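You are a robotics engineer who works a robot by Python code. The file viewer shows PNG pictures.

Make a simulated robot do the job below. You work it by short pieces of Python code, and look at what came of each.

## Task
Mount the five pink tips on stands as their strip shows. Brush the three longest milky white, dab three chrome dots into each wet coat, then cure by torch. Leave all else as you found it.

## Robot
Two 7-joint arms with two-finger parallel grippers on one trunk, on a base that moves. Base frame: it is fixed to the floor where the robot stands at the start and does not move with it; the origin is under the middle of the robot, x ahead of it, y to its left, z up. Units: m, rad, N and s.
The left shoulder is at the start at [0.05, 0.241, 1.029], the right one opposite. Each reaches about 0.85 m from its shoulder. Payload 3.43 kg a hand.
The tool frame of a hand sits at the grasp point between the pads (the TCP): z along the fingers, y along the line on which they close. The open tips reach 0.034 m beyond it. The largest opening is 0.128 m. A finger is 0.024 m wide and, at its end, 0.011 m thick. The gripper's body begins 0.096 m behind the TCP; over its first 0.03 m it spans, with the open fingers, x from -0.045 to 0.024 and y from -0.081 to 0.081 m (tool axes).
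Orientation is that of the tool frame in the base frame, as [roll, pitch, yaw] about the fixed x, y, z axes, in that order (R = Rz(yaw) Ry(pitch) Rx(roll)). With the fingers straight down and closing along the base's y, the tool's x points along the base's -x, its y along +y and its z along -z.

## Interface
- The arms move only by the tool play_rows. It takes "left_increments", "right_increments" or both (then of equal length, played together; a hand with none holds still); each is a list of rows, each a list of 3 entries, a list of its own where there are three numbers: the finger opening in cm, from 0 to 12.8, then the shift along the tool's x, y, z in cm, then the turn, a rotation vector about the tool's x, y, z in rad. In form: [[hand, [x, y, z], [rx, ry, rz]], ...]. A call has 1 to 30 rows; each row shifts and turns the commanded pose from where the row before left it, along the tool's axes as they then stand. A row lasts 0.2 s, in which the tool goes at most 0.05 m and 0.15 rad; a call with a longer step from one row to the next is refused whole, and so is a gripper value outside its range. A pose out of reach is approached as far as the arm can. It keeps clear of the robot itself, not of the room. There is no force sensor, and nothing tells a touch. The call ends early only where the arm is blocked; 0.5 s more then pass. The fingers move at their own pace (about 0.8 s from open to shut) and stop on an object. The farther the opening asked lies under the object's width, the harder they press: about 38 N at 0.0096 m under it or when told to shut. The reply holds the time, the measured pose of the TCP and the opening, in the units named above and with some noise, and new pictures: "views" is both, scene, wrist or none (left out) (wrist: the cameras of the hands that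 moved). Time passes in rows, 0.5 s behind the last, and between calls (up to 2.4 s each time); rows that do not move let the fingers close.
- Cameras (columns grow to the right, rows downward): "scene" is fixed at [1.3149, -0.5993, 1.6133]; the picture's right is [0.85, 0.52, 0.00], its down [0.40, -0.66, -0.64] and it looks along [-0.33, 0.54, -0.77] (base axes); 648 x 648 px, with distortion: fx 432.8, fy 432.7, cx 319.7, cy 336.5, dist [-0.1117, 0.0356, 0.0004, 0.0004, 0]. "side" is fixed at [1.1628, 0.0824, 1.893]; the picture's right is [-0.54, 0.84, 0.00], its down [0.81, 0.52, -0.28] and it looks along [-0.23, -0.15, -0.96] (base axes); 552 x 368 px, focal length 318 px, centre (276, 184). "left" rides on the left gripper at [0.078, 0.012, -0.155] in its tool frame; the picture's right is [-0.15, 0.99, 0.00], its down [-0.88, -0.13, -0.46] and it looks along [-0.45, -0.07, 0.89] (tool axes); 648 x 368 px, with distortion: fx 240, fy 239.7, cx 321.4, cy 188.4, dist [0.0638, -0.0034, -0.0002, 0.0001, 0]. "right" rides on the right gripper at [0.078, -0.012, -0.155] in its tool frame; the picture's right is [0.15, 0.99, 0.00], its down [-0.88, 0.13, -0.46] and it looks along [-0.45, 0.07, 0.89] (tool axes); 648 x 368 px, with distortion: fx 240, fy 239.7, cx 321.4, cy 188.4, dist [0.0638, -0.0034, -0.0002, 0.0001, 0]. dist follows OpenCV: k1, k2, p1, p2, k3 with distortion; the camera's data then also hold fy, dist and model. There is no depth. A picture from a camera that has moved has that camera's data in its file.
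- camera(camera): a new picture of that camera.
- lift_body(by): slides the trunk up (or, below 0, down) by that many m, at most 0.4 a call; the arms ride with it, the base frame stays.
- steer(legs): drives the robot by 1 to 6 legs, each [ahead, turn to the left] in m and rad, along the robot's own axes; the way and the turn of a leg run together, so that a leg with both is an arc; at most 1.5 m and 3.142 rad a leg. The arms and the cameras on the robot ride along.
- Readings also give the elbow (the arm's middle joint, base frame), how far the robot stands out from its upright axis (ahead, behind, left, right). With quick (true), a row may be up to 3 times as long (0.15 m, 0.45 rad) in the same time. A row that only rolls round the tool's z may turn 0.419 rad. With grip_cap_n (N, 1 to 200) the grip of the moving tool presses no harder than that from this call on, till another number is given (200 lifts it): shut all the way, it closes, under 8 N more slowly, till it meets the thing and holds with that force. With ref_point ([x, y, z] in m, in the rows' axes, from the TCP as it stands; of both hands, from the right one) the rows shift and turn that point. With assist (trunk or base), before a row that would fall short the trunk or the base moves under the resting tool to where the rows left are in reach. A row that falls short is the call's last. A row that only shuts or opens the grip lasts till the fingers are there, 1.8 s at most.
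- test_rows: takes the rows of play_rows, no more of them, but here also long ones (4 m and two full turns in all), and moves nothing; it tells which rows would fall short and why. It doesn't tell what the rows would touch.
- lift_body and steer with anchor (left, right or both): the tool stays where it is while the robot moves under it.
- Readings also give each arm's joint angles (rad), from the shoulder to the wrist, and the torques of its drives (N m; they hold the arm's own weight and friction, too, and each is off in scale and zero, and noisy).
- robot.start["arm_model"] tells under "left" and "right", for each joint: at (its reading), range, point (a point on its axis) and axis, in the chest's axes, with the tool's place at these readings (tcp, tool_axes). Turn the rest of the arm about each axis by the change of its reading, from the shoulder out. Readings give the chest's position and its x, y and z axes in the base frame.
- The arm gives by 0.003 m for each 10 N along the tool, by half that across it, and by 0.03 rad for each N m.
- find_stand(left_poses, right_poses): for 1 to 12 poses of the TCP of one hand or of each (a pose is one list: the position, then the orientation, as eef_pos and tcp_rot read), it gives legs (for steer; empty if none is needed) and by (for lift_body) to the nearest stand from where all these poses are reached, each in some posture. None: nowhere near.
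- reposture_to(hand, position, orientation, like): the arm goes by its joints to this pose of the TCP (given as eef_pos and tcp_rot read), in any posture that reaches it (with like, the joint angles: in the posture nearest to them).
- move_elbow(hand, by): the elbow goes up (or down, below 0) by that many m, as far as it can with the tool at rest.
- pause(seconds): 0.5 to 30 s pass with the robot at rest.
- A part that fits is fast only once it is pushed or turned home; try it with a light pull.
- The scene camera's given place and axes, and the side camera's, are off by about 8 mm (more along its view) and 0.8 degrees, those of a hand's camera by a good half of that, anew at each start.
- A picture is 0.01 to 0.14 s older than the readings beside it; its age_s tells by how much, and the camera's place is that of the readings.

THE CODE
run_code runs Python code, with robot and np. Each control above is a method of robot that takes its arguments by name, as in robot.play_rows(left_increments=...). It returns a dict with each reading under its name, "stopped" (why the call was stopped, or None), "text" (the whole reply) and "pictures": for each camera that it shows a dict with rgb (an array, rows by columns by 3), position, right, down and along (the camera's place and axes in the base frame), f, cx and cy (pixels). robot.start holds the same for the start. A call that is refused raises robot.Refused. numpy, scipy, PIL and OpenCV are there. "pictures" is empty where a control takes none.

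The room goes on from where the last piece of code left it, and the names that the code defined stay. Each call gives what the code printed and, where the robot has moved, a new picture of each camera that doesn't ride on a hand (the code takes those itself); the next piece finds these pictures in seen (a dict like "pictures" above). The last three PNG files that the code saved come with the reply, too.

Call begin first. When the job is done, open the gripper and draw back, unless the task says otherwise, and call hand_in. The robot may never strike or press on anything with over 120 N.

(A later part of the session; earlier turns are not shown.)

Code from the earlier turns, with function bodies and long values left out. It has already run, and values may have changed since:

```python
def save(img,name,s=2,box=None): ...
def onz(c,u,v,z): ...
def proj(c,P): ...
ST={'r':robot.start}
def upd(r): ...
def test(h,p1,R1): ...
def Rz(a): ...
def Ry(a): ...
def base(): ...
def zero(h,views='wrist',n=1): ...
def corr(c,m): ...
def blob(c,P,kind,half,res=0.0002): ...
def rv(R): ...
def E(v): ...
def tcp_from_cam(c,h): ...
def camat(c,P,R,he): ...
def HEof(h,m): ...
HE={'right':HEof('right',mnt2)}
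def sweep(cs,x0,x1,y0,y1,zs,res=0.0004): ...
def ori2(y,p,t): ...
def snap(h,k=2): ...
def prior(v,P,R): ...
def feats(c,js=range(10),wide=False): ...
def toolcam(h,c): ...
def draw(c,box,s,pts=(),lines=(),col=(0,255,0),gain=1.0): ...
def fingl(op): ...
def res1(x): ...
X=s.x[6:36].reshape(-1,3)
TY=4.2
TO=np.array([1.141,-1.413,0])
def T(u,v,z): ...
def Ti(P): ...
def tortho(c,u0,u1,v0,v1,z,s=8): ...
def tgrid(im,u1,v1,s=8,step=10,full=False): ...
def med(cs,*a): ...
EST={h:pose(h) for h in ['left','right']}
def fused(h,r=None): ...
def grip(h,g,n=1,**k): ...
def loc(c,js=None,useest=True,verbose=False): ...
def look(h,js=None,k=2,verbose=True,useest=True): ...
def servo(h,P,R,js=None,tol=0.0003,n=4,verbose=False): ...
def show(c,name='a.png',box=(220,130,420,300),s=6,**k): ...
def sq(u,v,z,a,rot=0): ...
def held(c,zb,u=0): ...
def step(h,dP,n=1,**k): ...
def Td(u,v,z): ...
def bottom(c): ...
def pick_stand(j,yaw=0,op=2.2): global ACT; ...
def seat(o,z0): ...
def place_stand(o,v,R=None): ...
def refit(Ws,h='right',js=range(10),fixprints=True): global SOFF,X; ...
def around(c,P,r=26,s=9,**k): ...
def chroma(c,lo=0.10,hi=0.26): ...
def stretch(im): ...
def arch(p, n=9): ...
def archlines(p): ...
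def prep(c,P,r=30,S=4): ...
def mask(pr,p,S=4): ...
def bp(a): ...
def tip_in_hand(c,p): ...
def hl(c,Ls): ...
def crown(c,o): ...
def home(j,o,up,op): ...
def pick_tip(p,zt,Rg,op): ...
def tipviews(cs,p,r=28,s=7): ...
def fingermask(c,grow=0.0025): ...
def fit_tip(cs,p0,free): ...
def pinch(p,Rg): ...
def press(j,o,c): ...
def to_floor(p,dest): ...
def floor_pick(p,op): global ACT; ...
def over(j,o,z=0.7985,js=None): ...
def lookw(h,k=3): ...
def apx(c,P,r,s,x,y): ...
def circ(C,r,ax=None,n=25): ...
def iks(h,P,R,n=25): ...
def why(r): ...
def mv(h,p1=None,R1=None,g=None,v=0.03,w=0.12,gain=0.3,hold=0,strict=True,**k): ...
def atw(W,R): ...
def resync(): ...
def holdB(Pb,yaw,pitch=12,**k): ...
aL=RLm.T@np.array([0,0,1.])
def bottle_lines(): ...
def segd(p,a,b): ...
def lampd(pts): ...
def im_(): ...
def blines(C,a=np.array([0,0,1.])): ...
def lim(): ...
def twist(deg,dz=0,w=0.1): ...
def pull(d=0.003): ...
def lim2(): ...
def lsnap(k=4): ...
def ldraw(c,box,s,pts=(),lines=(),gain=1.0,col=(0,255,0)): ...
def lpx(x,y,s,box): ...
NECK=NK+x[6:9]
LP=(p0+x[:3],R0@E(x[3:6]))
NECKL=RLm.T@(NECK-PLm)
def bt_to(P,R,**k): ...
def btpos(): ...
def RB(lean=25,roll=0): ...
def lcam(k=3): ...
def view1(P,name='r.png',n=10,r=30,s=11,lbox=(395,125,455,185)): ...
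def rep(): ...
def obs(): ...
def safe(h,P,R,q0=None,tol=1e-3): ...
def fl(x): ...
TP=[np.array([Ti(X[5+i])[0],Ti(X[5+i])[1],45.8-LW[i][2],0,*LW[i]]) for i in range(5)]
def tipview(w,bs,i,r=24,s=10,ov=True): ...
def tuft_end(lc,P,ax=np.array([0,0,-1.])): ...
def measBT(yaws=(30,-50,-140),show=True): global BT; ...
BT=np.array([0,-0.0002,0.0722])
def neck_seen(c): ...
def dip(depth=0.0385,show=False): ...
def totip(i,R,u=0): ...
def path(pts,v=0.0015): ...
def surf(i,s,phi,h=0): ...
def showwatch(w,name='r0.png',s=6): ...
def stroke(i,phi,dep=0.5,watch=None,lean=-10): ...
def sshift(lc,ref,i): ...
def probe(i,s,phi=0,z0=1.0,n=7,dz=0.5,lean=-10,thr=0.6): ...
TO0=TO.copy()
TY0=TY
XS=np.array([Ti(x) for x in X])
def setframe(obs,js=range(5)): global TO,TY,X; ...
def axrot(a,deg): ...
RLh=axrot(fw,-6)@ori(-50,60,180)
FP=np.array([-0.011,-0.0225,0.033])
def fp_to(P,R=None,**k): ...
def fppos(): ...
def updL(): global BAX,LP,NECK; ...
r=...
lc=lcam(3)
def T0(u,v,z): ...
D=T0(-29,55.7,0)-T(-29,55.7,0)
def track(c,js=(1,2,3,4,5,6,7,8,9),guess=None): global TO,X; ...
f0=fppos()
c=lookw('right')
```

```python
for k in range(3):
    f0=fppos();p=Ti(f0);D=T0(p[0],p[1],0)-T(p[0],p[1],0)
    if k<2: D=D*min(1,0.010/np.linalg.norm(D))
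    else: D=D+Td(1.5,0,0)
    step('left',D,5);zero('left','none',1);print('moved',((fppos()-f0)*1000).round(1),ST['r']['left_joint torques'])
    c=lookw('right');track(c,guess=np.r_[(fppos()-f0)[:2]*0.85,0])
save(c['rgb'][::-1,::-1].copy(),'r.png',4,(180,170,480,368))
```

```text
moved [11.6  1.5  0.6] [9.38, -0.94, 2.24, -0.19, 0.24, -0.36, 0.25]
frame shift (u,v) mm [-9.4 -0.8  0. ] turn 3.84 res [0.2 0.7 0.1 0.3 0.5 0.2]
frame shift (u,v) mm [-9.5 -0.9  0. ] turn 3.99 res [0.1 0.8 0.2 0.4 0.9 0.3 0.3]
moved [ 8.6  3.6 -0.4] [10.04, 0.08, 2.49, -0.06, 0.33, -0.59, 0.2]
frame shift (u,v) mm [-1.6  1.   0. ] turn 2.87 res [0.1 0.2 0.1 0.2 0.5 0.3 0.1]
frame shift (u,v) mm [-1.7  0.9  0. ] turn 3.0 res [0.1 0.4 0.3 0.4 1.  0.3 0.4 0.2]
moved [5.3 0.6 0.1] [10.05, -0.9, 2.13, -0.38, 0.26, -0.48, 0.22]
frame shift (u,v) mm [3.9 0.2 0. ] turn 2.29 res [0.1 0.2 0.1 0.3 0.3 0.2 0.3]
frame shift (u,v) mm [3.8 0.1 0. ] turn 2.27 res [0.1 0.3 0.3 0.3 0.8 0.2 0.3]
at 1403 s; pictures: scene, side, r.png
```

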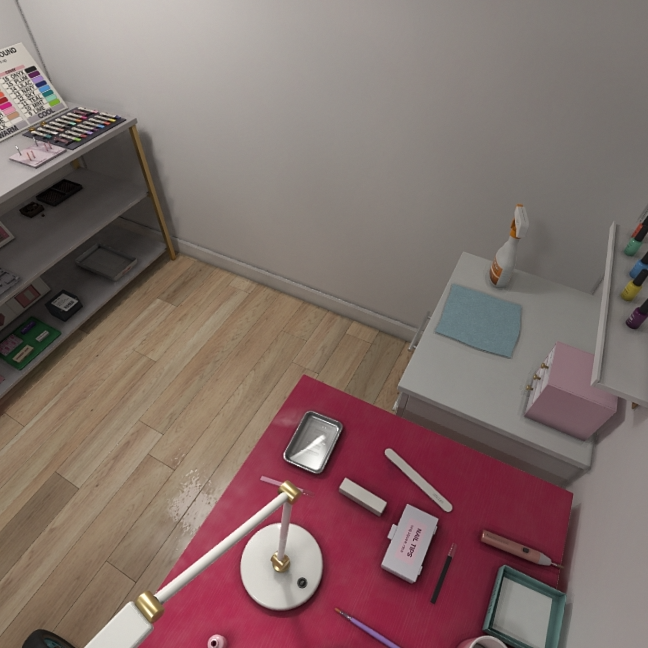

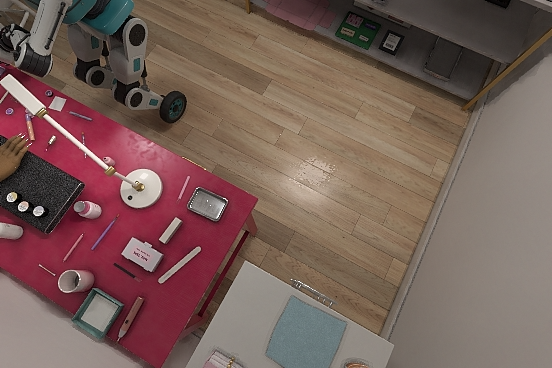

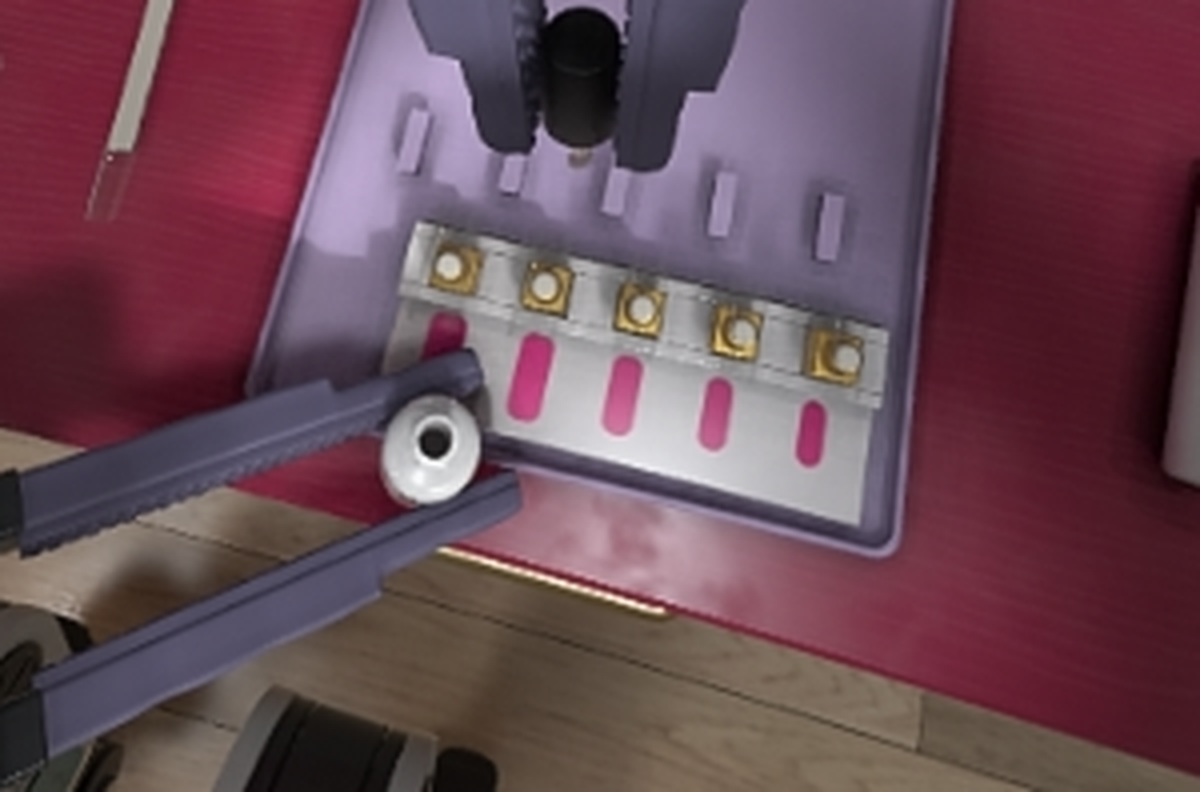

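```python
def hold_card(v,u=-32,press=4.5):
    P,R=EST['left'];z=(P+R@FP)[2]
    if z<0.7625: step('left',[0,0,0.7595-z],2);step('left',[0,0,0.005],2)
    zero('left','none',1);EST['left']=fused('left')
    fp_to(T(u,v,0.7645),v=0.008,hold=1)
    fp_to(T(u,v,0.7615),v=0.002,hold=1,gain=0)
    P,R=EST['left'];step('left',[0,0,0.7593-press/1000-(P+R@FP)[2]],4);r=zero('left','none',1)
    updL();print('hold',Ti(fppos()).round(4),r['left_joint torques'])
def Raxis(a,R0=None):
    R0=RB(0) if R0 is None else R0;z=R0[:,2];t=-np.array(a);k=np.cross(z,t);return E(k/np.linalg.norm(k)*np.arcsin(np.linalg.norm(k)))@R0
def dip(depth=0.0385,pic=False):
    a=BAX;R=Raxis(a);P=btpos()
    if P[2]<NECK[2]+0.014: bt_to(np.r_[P[:2],NECK[2]+0.017],EST['right'][1],v=0.02)
    bt_to(NECK+a*0.018,R,v=0.025,hold=1)
    c=lookw('right',2);n=neck_seen(c)
    if pic: save(np.hstack([around(c,NECK,24,10,pts=[n,btpos()]),ldraw(lcam(2),(290,110,338,158),10,pts=[btpos()])]),'d.png',1)
    dep=lambda:(fused('right')[0]+R@BT-n)@a
    bt_to(n+a*0.002,R,v=0.008,gain=0)
    bt_to(n-a*0.004,R,v=0.003,gain=0,strict=False)
    z=dep()
    if z>-0.0018:
        im=ldraw(lcam(2),(290,90,350,180),6,gain=1.4);step('right',a*0.01,2);save(im,'l.png',1);raise RuntimeError('tuft did not enter %.4f'%z)
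    bt_to(n-a*0.031,R,v=0.01,gain=0);bt_to(n-a*depth,R,v=0.004,gain=0,hold=3,strict=False)
    print('dip: neck off',((n-NECK)*1000)[:2].round(1),'depth %.1f'%(dep()*1000),'t',ST['r']['clock'])
    bt_to(n+a*0.014,R,v=0.01,gain=0)
hold_card(58)
c=lookw('right');track(c)
print(safe('right',NECK+BAX*0.018-Raxis(BAX)@BT,Raxis(BAX)).round(2),safe('right',surf(0,22,-38,4)-RB(15,19)@BT,RB(15,19)).round(2),safe('right',surf(0,22,38,4)-RB(15,-19)@BT,RB(15,-19)).round(2))
dip(pic=True)
PR=[1,2,3,4]
bt_to(surf(0,0,0,25),RB(15),v=0.02)
ZC=[0.7961]*5
probe(0,0,lean=15,z0=1.0,n=6)
```

```text
hold [-32.2979  56.6929   0.7596] [9.14, -1.47, 1.79, 0.94, 0.43, 0.21, 0.23]
frame shift (u,v) mm [4.  0.1 0. ] turn 2.23 res [0.1 0.3 0.3 0.3 0.8 0.2 0.3]
frame shift (u,v) mm [4.  0.1 0. ] turn 2.23 res [0.1 0.3 0.2 0.3 0.8 0.2 0.2]
[ 1.4   0.85 -1.37  1.82 -1.39  1.68 -2.23] [ 1.33  0.72 -1.36  1.38 -1.34  1.63 -2.6 ] [ 1.48  0.26 -1.61  1.27 -1.61  1.9  -2.15]
dip: neck off [ 0.1 -0.9] depth -35.0 t 1413.3
probe 0 0 0 [(1.0, 1.29, (0.0, 0.12), 13.64), (0.5, 0.35, (0.0, 0.0), 13.17), (0.0, 0.35, (0.0, 0.0), 13.39), (-0.5, 0.1, (-0.12, 0.0), 12.98), (-1.0, 0.05, (0.0, 0.0), 12.68), (-1.5, 0.03, (0.0, 0.12), 12.32)]
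at 1424 s; pictures: scene, side, d.png
```

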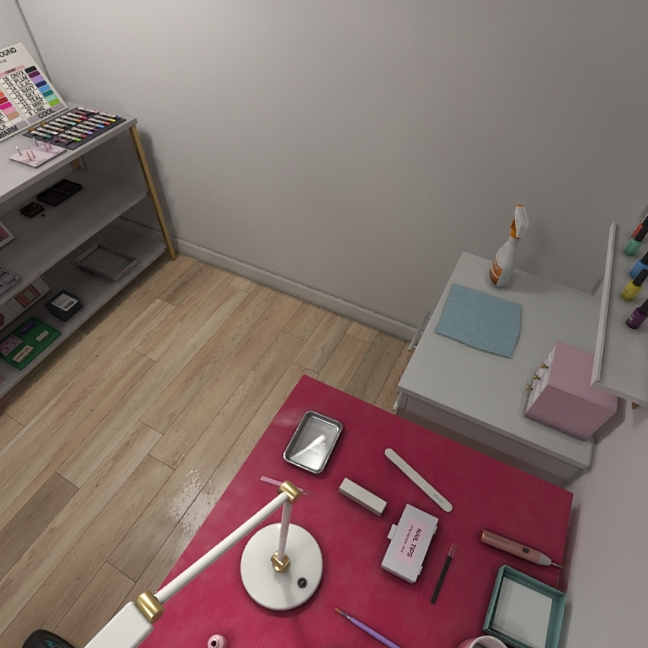

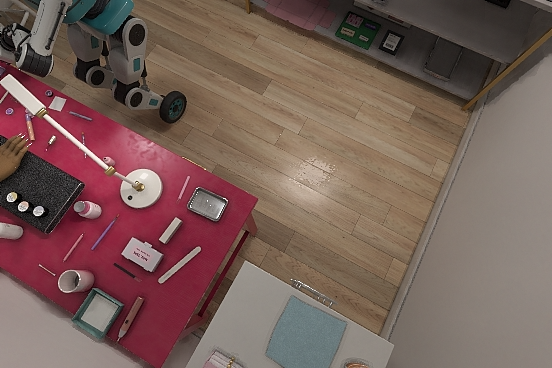

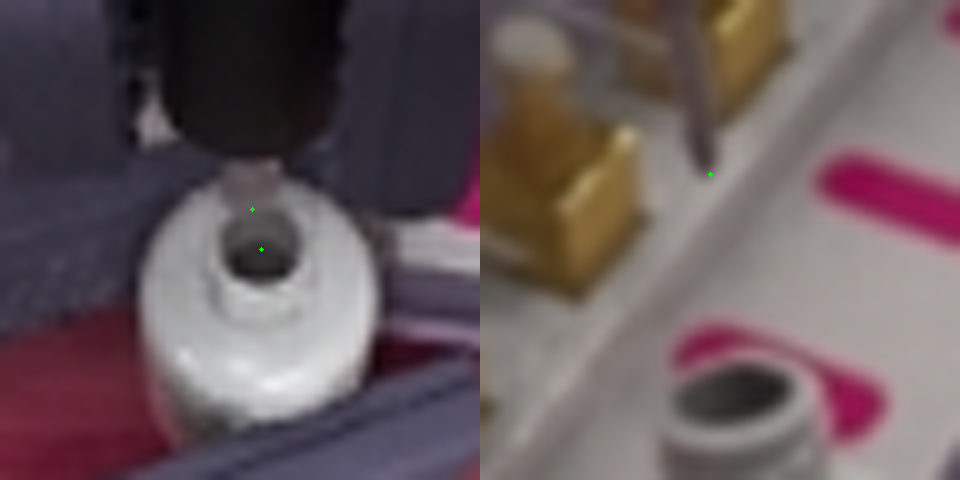

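```python
def dip(depth=0.041,pic=False):
    a=BAX;R=Raxis(a);P=btpos()
    if P[2]<NECK[2]+0.010: bt_to(np.r_[P[:2],NECK[2]+0.015],EST['right'][1],v=0.02)
    bt_to(NECK+a*0.018,R,v=0.025,hold=1)
    c=lookw('right',2);n=neck_seen(c)
    if pic: save(np.hstack([around(c,NECK,24,10,pts=[n,btpos()]),ldraw(lcam(2),(290,110,338,158),10,pts=[btpos()])]),'d.png',1)
    dep=lambda:(fused('right')[0]+R@BT-n)@a
    bt_to(n+a*0.002,R,v=0.008,gain=0)
    bt_to(n-a*0.004,R,v=0.003,gain=0,strict=False)
    z=dep()
    if z>-0.0018:
        im=ldraw(lcam(2),(290,90,350,180),6,gain=1.4);step('right',a*0.01,2);save(im,'l.png',1);raise RuntimeError('tuft did not enter %.4f'%z)
    global DOFF
    o=DOFF
    path([n+o-a*0.031],0.01);path([n+o-a*0.0375],0.003);k=0
    offs=[(1,0),(0,1),(-1,0),(0,-1),(1.4,1.4),(-1.4,1.4),(-1.4,-1.4),(1.4,-1.4)]
    while dep()>-0.0363 and k<8:
        o=DOFF+R@np.array([*offs[k],0])*0.001;path([n+o-a*0.0375]*2,0.003);k+=1
    ok=dep()<=-0.0363
    if ok: DOFF=0.5*DOFF+0.5*o;path([n+o-a*depth]*4,0.002)
    print('dip: neck off',((n-NECK)*1000)[:2].round(1),'tries',k,(R.T@o*1000).round(1),'depth %.1f'%(dep()*1000),'t',ST['r']['clock'])
    path([n+o-a*0.03,n-a*0.01,n+a*0.014],0.008)
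DOFF=np.zeros(3)
def stroke(i,phi,d,dep=0.6,watch=None,lean=15,full=False):
    L=TP[i][4];R=RB(lean,-phi/2);s0=-(L/2-3) if full else -2.5
    if btpos()[2]<0.7985: raise RuntimeError('too low')
    st_=surf(i,s0*d,phi,3.0)+[0,0,0.002]
    if btpos()[2]>0.815: bt_to(np.r_[st_[:2],0.826],R,v=0.025)
    bt_to(st_,R,v=0.012,hold=1);c=look('right',PR,k=1,verbose=False)
    e0=(Rz(-TY)@(btpos()-st_)*1000).round(1)
    S=lambda s,up=0:surf(i,s*d,phi,-dep)+np.array([0,0,(up-0.08*max(0,s-7))/1000])
    if full: legs=[[surf(i,s0*d,phi,1.0),S(s0,-0.1),S(s0,-0.1),S(s0+4,0.6-0.11*(s0+4)-0.2)],[S(-4,0.7)],[S(3,0.1),S(7)],[S(L/2)]]
    else: legs=[[surf(i,s0*d,phi,1.0),S(s0+0.3),S(2,0.3),S(7)],[S(L/2)]]
    end=[S(L/2+2.5),surf(i,(L/2+3)*d,phi,2.5)+[0,0,0.001],surf(i,(L/2+3)*d,phi,2.5)+[0,0,0.005]]
    print('stroke',i,phi,d,e0,c['nf'],c['tq'][[0,2]])
    if watch is not None:
        for l in legs:
            path(l);c=loc(snap('right',1),PR,False);lc=lcam(2);watch.append((c,lc,i));print('   ',Ti(btpos()).round(4),Ti(c['Pt']+c['Rt']@BT).round(4),c['tq'][[0,2]])
        path(end)
    else: path(sum(legs,[])+end)
def showwatch(w,name='r0.png',s=5):
    A=[around(c,surf(i,0,0),32,s) for c,lc,i in w];B=[]
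    for c,lc,i in w:
        u,v=proj(lc,surf(i,0,0));u=int(u);v=int(v);B.append(ldraw(lc,(u-32,v-28,u+32,v+36),s,gain=1.2))
    save(np.vstack([np.hstack(A),np.hstack(B)]),name,1)
dip()
w=[]
stroke(0,0,1,watch=w);stroke(0,0,-1,watch=w)
showwatch(w)
c=lookw('right');track(c,(1,2,3,4,6,7,8,9))
```

```text
dip: neck off [ 0.3 -0.7] tries 0 [0. 0. 0.] depth -36.8 t 1431.4
stroke 0 0 1 [-0.4 -0.5 -0.4] [1, 2, 3, 4] [13.01  6.35]
    [ 9.2461 61.3671  0.7955] [ 9.649  60.8355  0.7957] [13.22  6.14]
    [19.7461 61.3671  0.7947] [21.0382 61.3888  0.7956] [14.    6.26]
stroke 0 0 -1 [-0.1  0.5 -0.2] [1, 2, 3] [13.7   6.35]
    [-4.7539 61.3671  0.7955] [-3.4018 60.559   0.796 ] [13.37  6.45]
    [-15.2539  61.3671   0.7947] [-13.556   60.2166   0.7957] [13.01  6.25]
frame shift (u,v) mm [3.7 0.5 0. ] turn 2.0 res [0.3 0.1 0.  0.  0.3]
frame shift (u,v) mm [3.7 0.5 0. ] turn 2.0 res [0.3 0.1 0.  0.  0.3]
at 1453 s; pictures: scene, side, r0.png
```

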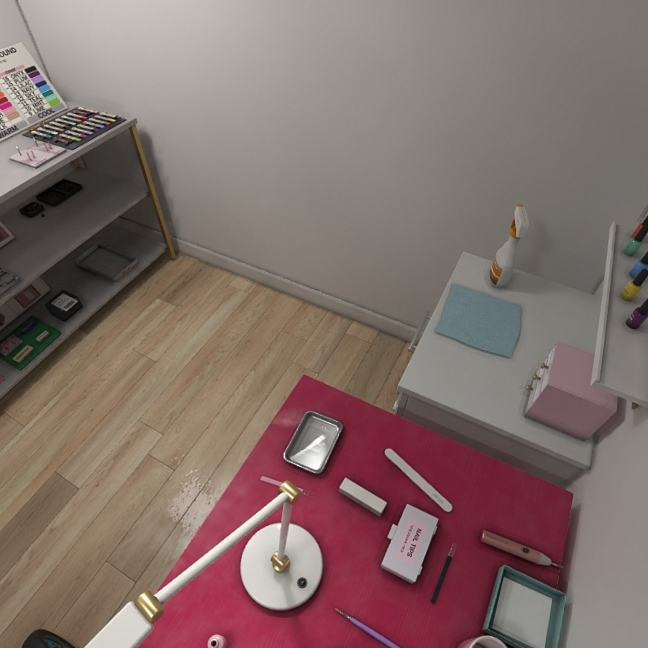

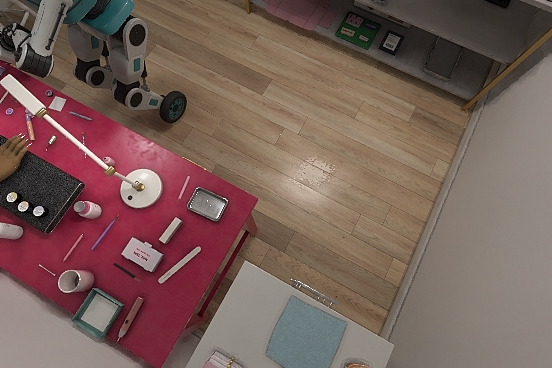

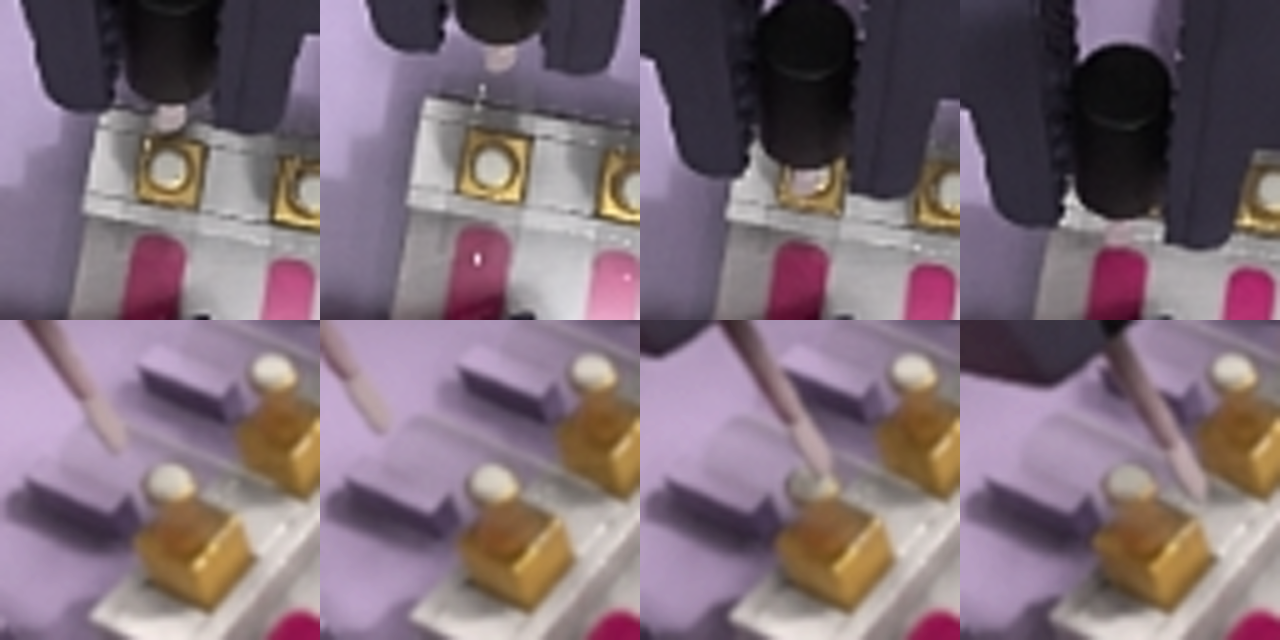

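```python
B=[]
for c_,lc,i in w:
    u,v=proj(lc,surf(i,0,0));u=int(u);v=int(v)
    L=TP[i][4]
    B.append(ldraw(lc,(u-26,v-24,u+26,v+24),7,gain=1.2,pts=[c_['Pt']+c_['Rt']@BT,X[5],X[6]],lines=[[surf(i,-L/2,0),surf(i,L/2,0)],[surf(i,L/2,p) for p in range(-50,51,10)]]))
A=[around(c_,surf(i,0,0),26,7,pts=[c_['Pt']+c_['Rt']@BT,X[5]]) for c_,lc,i in w]
save(np.vstack([np.hstack(A),np.hstack(B)]),'r0.png',1)
```

```text
at 1453 s; pictures: r0.png
```

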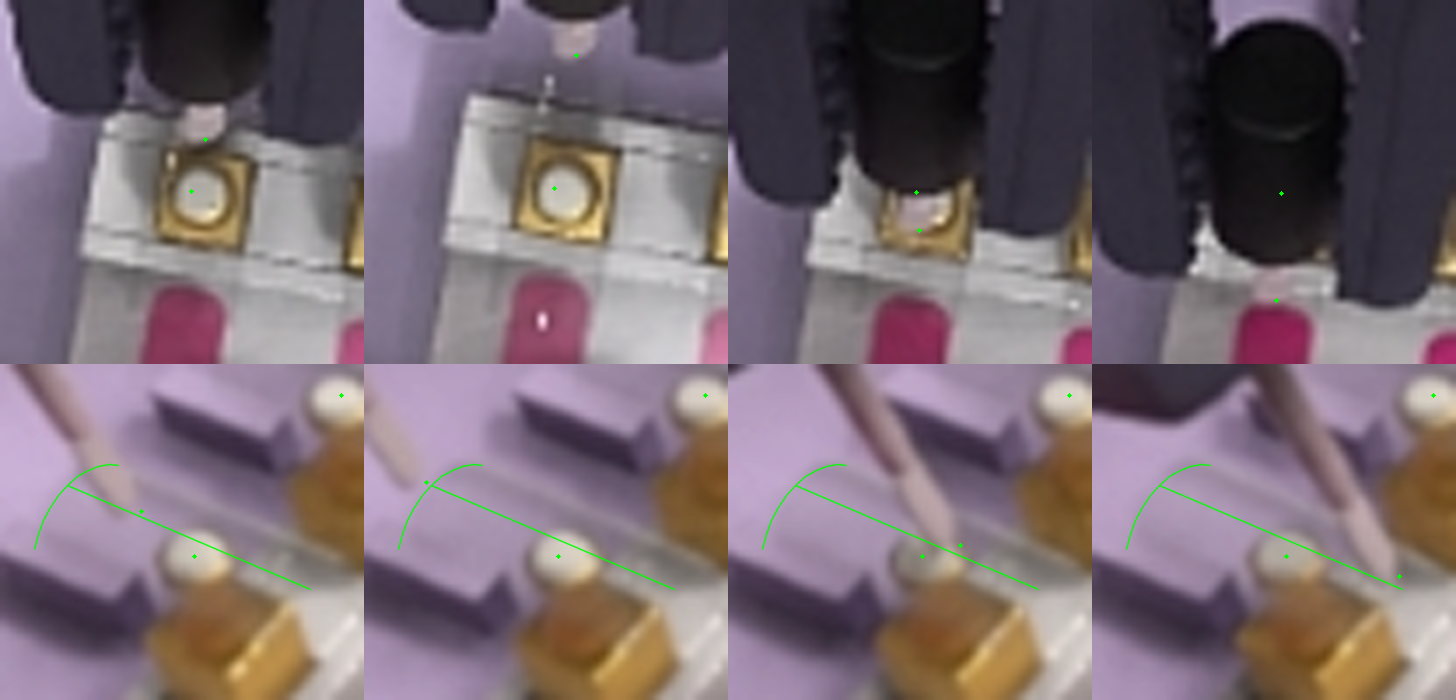

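```python
bt_to(surf(0,0,0,8),RB(15),v=0.01)
probe(0,0,lean=15,z0=0.5,n=6)
w=[]
stroke(0,0,1,dep=1.4,watch=w);stroke(0,0,-1,dep=1.4,watch=w)
showwatch(w)
c=lookw('right');track(c,(1,2,3,4,6,7,8,9))
```

```text
probe 0 0 0 [(0.5, 0.25, (0.0, 0.0), 13.3), (0.0, -0.01, (0.12, 0.0), 12.93), (-0.5, -0.02, (0.0, 0.0), 12.6), (-1.0, -0.02, (0.0, 0.0), 13.0), (-1.5, -0.1, (0.0, 0.0), 11.87)]
stroke 0 0 1 [-0.1  0.2  0.4] [1, 2, 3] [13.11  6.62]
    [ 9.2461 61.3671  0.7947] [ 6.9493 61.4041  0.7961] [12.69  5.67]
    [19.7461 61.3671  0.7939] [18.7814 60.6276  0.7939] [13.61  6.25]
stroke 0 0 -1 [-0.5 -0.  -0.1] [1, 2, 3] [13.78  6.55]
    [-4.7539 61.3671  0.7947] [-3.4672 60.9533  0.7961] [11.37  5.06]
    [-15.2539  61.3671   0.7939] [-14.8048  60.7936   0.7945] [12.2   5.73]
frame shift (u,v) mm [ 3.4 -0.2  0. ] turn 1.97 res [0.2 0.1 0.1 0.3 0.3]
frame shift (u,v) mm [ 3.3 -0.2  0. ] turn 1.95 res [0.2 0.  0.1 0.3]
at 1480 s; pictures: scene, side, r0.png
```

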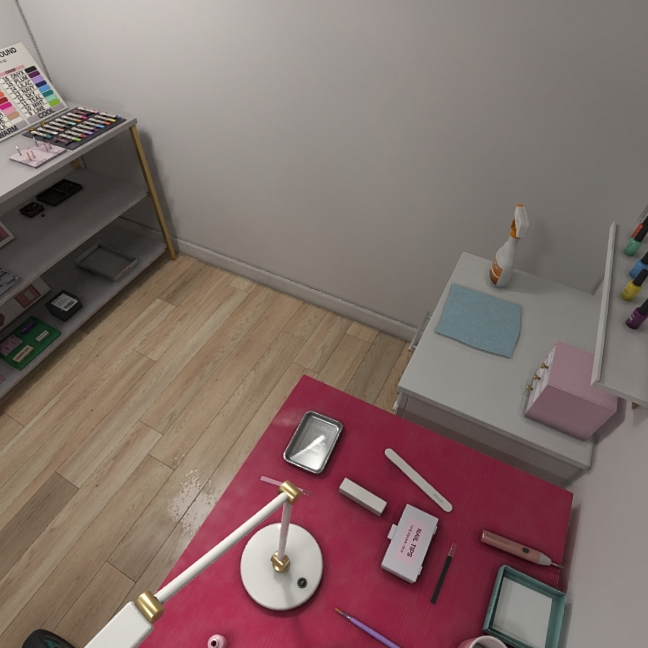

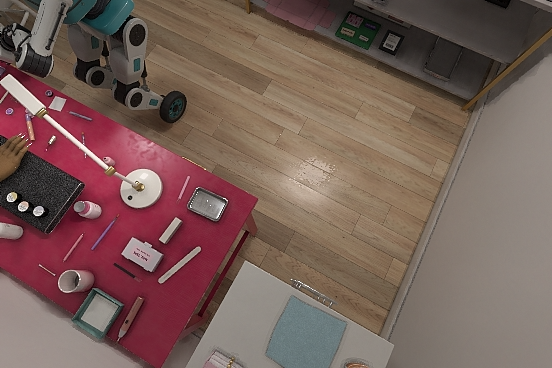

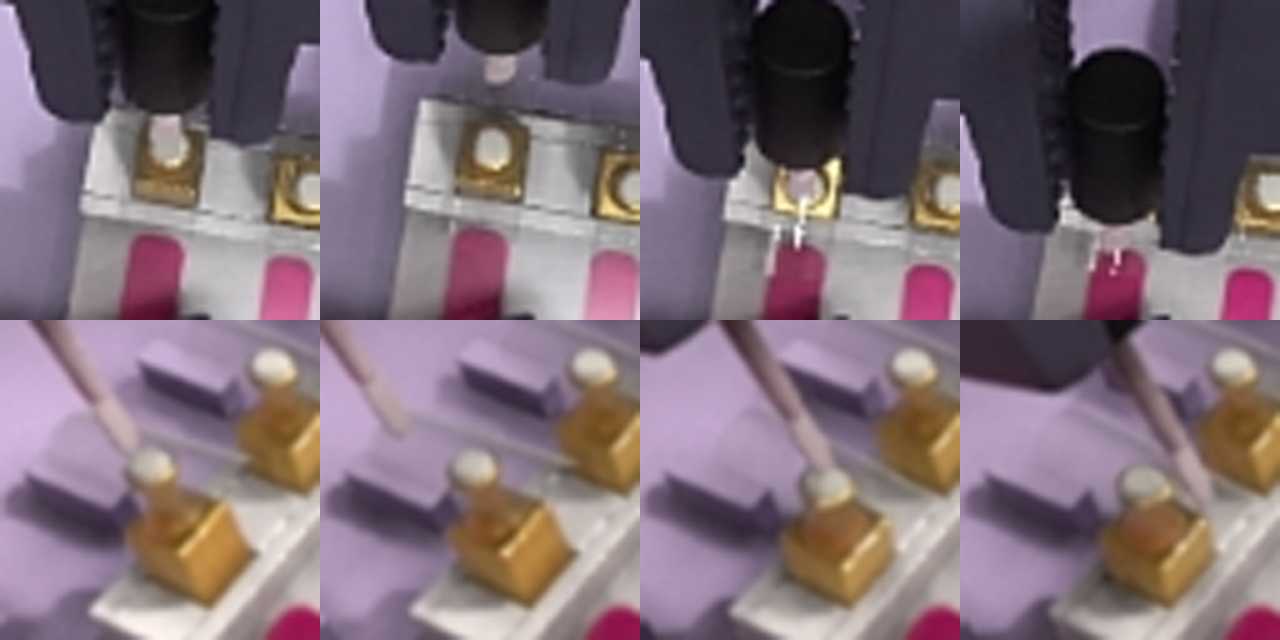

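```python
dip()
w=[]
stroke(0,20,1,dep=1.4,watch=w);stroke(0,20,-1,dep=1.4)
stroke(0,-20,1,dep=1.4);stroke(0,-20,-1,dep=1.4,watch=w)
dip()
stroke(0,40,1,dep=1.6,watch=w);stroke(0,40,-1,dep=1.6)
stroke(0,-40,1,dep=1.6);stroke(0,-40,-1,dep=1.6,watch=w)
showwatch(w[:4],'r0.png');showwatch(w[4:],'r1.png')
bt_to(surf(0,25,0,16),RB(10),v=0.012)
c=lookw('right');track(c,(1,2,3,4,6,7,8,9))
u,v=proj(lcam(1),surf(0,0,0));view1(surf(0,0,0),lbox=(int(u)-30,int(v)-30,int(u)+30,int(v)+30));
```

```text
dip: neck off [ 0.1 -0.5] tries 0 [0. 0. 0.] depth -42.1 t 1486.7
stroke 0 20 1 [-1.2 -1.1 -0. ] [1, 2, 3, 4] [13.58  6.25]
    [ 9.2461 64.357   0.7942] [ 8.2444 64.6707  0.7955] [13.81  5.74]
    [19.7461 64.357   0.7933] [19.9858 63.8543  0.7941] [14.24  5.98]
stroke 0 20 -1 [-0.1  0.2 -0.4] [1, 2, 3, 4] [13.85  6.16]
stroke 0 -20 1 [ 0.1 -1.2  1.3] [1, 2, 3] [13.02  6.57]
stroke 0 -20 -1 [-1.  -0.2 -0.7] [1, 2, 3] [12.83  6.44]
    [-4.7539 58.3771  0.7942] [-4.4256 58.6528  0.7956] [11.49  5.64]
    [-15.2539  58.3771   0.7933] [-14.901   58.2428   0.7937] [12.24  6.22]
dip: neck off [-0.5 -0.7] tries 8 [ 1.4 -1.4  0. ] depth -40.5 t 1535.1
stroke 0 40 1 [ 0.1 -0.2  0. ] [1, 2, 3, 4] [14.32  5.85]
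    [ 9.2461 66.8578  0.7925] [ 7.7735 67.6039  0.7943] [13.23  4.88]
    [19.7461 66.8578  0.7917] [18.017  67.698   0.7929] [14.14  5.13]
stroke 0 40 -1 [-0.6 -0.8  0.3] [1, 2, 3, 4] [13.75  5.9 ]
stroke 0 -40 1 [-0.7  0.1  0.6] [1, 2, 3] [13.04  6.46]
stroke 0 -40 -1 [ 1.   1.2 -0.4] [1, 2, 3] [12.94  6.46]
    [-4.7539 55.8764  0.7925] [-5.56   54.9127  0.7928] [12.08  6.2 ]
    [-15.2539  55.8764   0.7917] [-15.8769  55.4071   0.7918] [12.32  6.49]
frame shift (u,v) mm [5.4 1.3 0. ] turn 1.55 res [0.1 0.  0.1]
frame shift (u,v) mm [5.3 1.6 0. ] turn 2.26 res [0.4 0.  0.3 0.4 0.2]
loc [38.8871 60.9745  0.8839] est diff [ 0.55 -0.13  0.46] feat [1, 2, 3] rms 0.95
at 1580 s; pictures: scene, side, r0.png, r1.png, r.png
```

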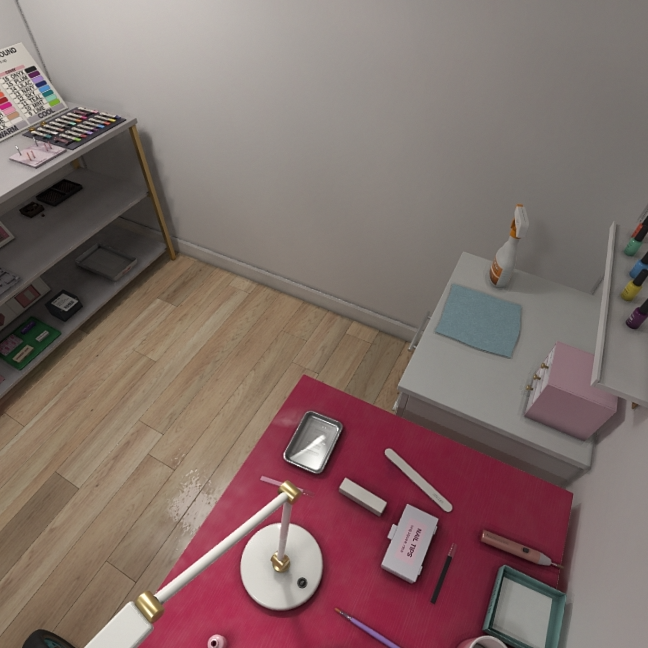

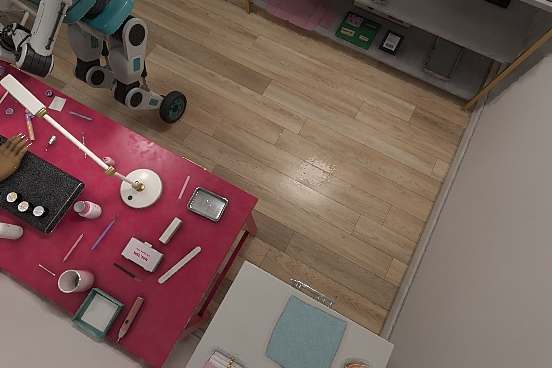

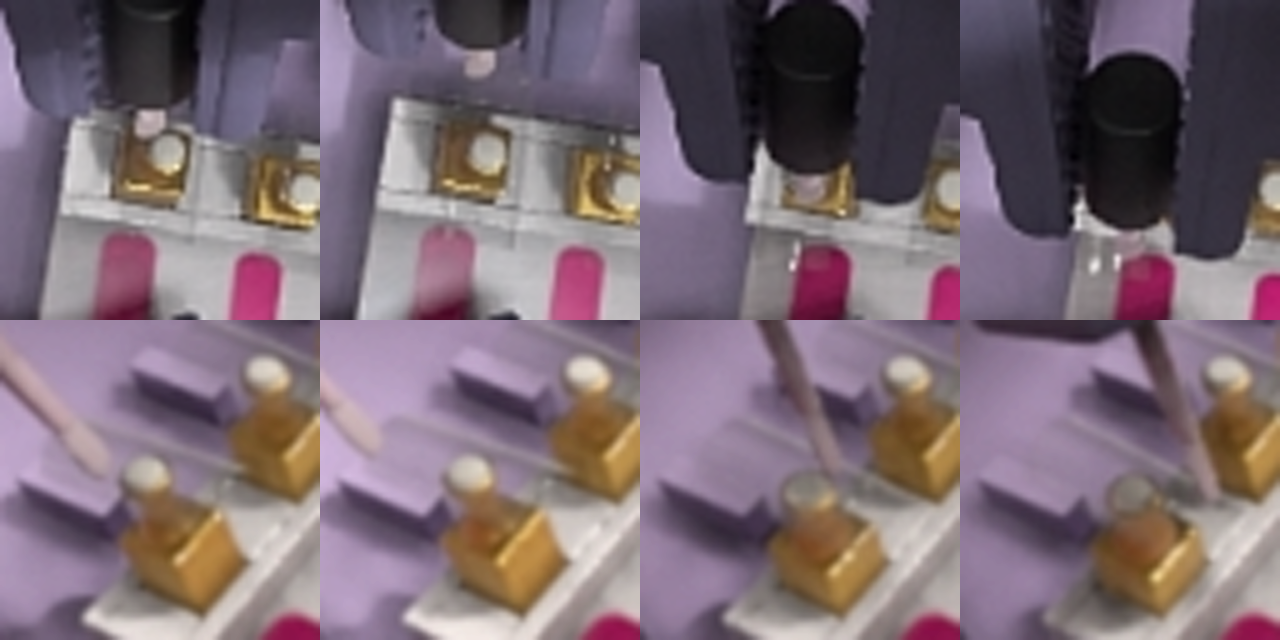

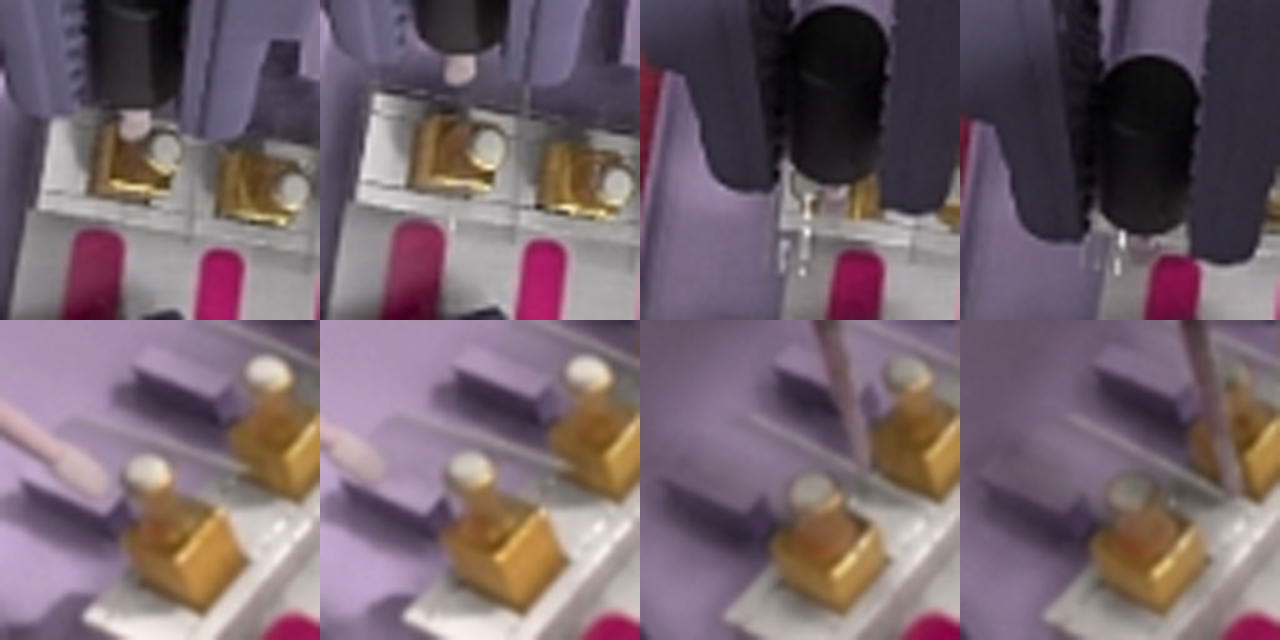

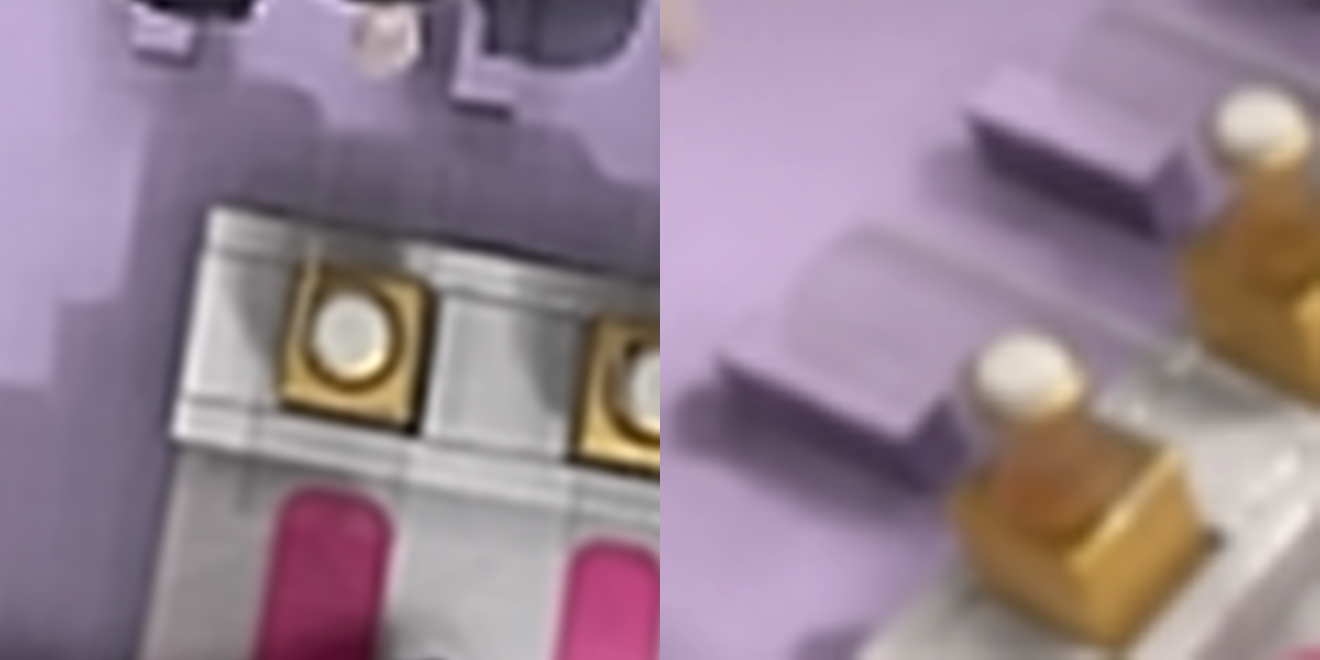

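```python
c=lookw('right');track(c,(1,2,3,4,6,7,8,9))
dip()
w=[]
stroke(0,0,-1,dep=1.2,watch=w,full=True)
showwatch(w)
bt_to(surf(0,20,0,25),RB(10),v=0.015)
c=lookw('right');track(c,(1,2,3,4,6,7,8,9))
```

```text
frame shift (u,v) mm [5.  2.2 0. ] turn 1.92 res [0.4 0.1 0.1 0.4]
frame shift (u,v) mm [5.1 2.1 0. ] turn 1.91 res [0.3 0.  0.2 0.5 0.3]
Traceback (most recent call last):
  File "code165", line 2, in <module>
    dip()
    ~~~^^
  File "code161", line 12, in dip
    im=ldraw(lcam(2),(290,90,350,180),6,gain=1.4);step('right',a*0.01,2);save(im,'l.png',1);raise RuntimeError('tuft did not enter %.4f'%z)
                                                                                            ^^^^^^^^^^^^^^^^^^^^^^^^^^^^^^^^^^^^^^^^^^^^^^^
RuntimeError: tuft did not enter -0.0014
at 1585 s; pictures: scene, side, l.png
```

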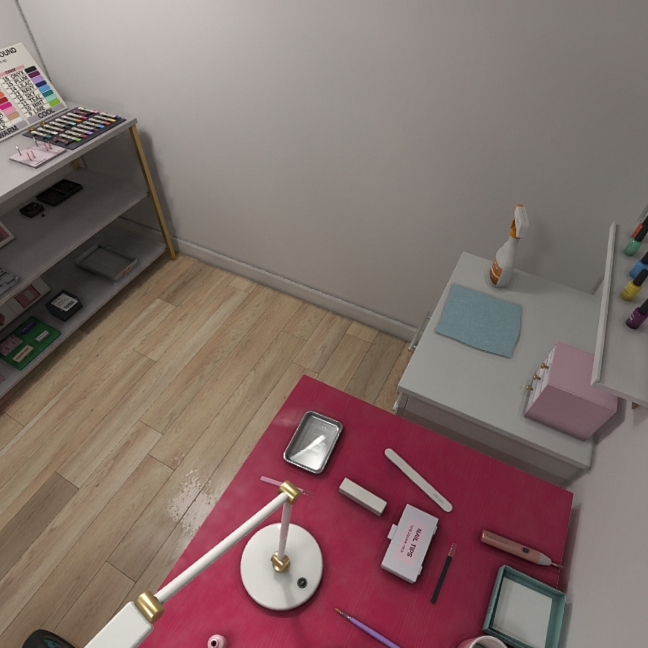

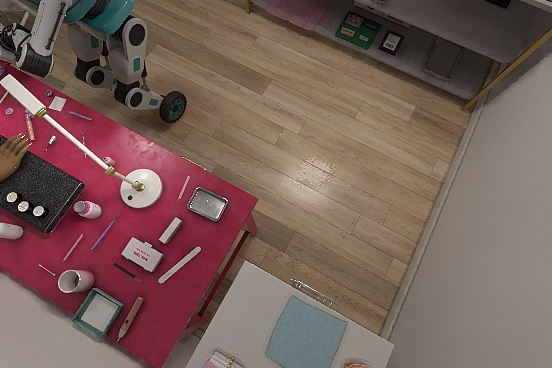

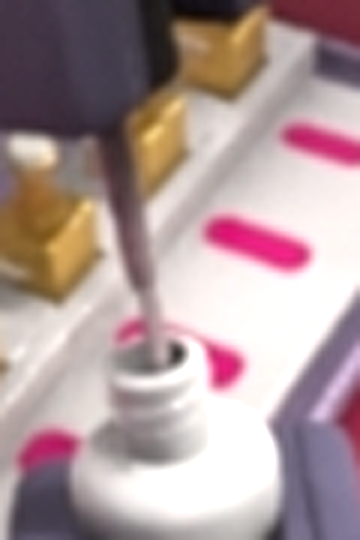

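```python
R=Raxis(BAX);updL()
bt_to(NECK+BAX*0.02,R,v=0.01,hold=1);c1=lookw('right');l1=lcam(4);n=neck_seen(c1);b1=btpos()
bt_to(T(-45,-10,0.83),R,v=0.02,hold=1);c2=look('right',[3,4,7,8,9]);l2=lcam(4);b2=btpos()
def lar(lc,P,r,s,**k):
    u,v=proj(lc,P);u=int(u);v=int(v);return ldraw(lc,(u-r,v-r,u+r,v+r),s,**k)
save(np.vstack([np.hstack([around(c1,b1,24,10,pts=[n,b1],gain=1.3),lar(l1,b1,24,10,pts=[b1,n,NECK],gain=1.2)]),np.hstack([around(c2,b2,24,10,pts=[b2],gain=1.3),lar(l2,b2,24,10,pts=[b2,*X],gain=1.2)])]),'d.png',1)
print((n-NECK)*1000,ST['r']['left_opening'],ST['r']['right_opening'])
```

```text
loc [-28.6486 -20.6663   0.8999] est diff [0.76 0.37 0.22] feat [3, 4] rms 0.79
[ 0.5 -0.9  0. ] 0.0245 0.0164
at 1589 s; pictures: scene, side, d.png
```

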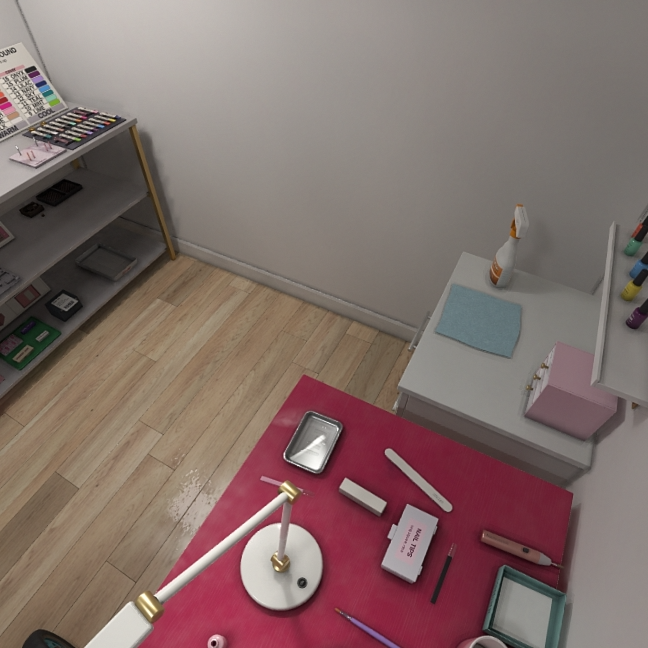

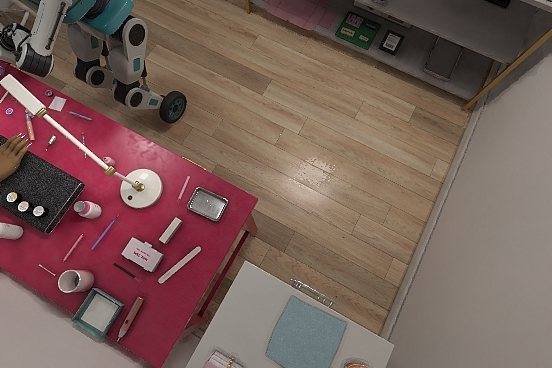

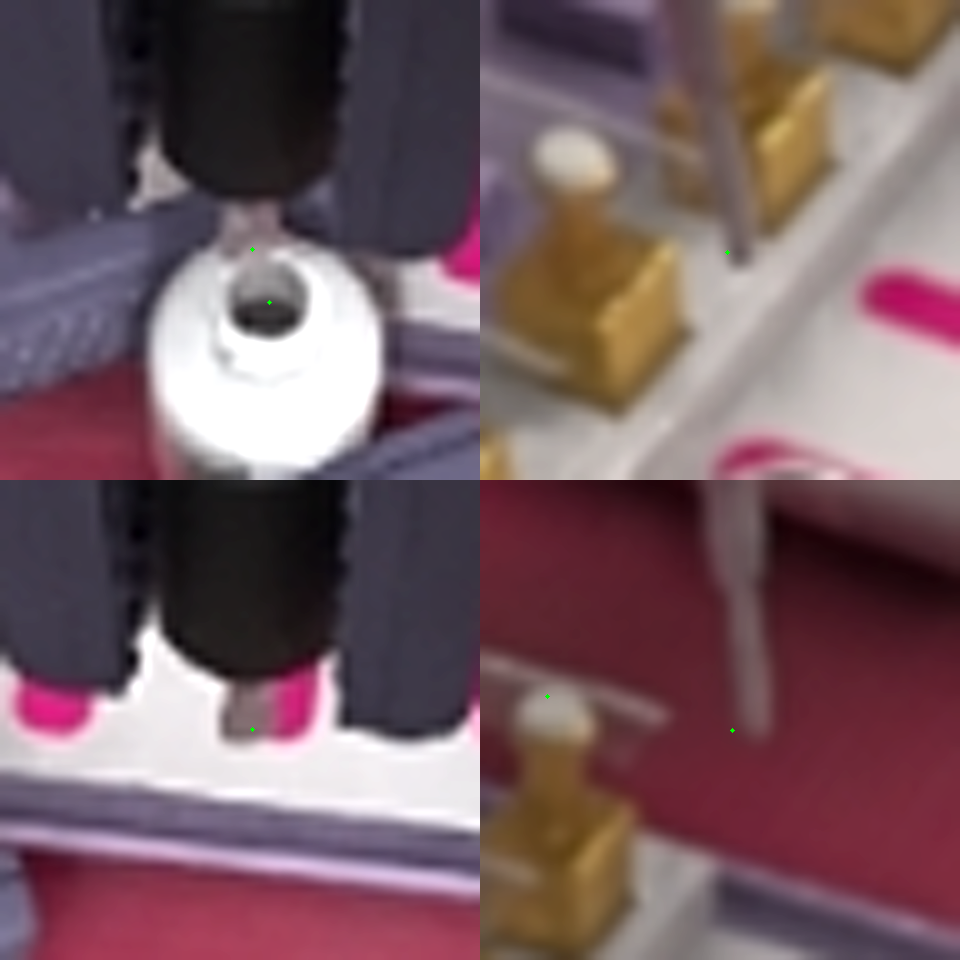

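```python
BT=np.array([0.0014,0.0003,0.0724]);BTILT=1.4
def Raxis(a,R0=None):
    R0=RB(0) if R0 is None else R0;z=R0[:,2];t=-np.array(a);k=np.cross(z,t);return E(k/np.linalg.norm(k)*np.arcsin(np.linalg.norm(k)))@R0@Ry(-BTILT)
DOFF=np.zeros(3)
dip(pic=True)
w=[]
stroke(0,0,-1,dep=1.2,watch=w,full=True)
showwatch(w)
bt_to(surf(0,20,0,25),RB(10),v=0.015)
c=lookw('right');track(c,(1,2,3,4,6,7,8,9))
```

```text
dip: neck off [ 0.5 -0.9] tries 0 [0. 0. 0.] depth -41.8 t 1595.1
stroke 0 0 -1 [ 0.4  0.4 -0.7] [2, 3] [13.91  6.24]
    [12.7461 61.3671  0.7965] [12.4756 61.4446  0.7958] [13.76  6.34]
    [ 6.2461 61.3671  0.7956] [ 7.5509 60.8422  0.7966] [12.02  5.55]
    [-4.7539 61.3671  0.7949] [-4.2156 60.354   0.7963] [12.2   5.74]
    [-15.2539  61.3671   0.7941] [-14.1631  61.0081   0.795 ] [12.22  6.01]
frame shift (u,v) mm [4.1 2.4 0. ] turn 1.98 res [0.4 0.1 0.1 0.4]
frame shift (u,v) mm [4.2 2.4 0. ] turn 1.99 res [0.3 0.  0.2 0.5 0.4]
at 1612 s; pictures: scene, side, d.png, r0.png
```

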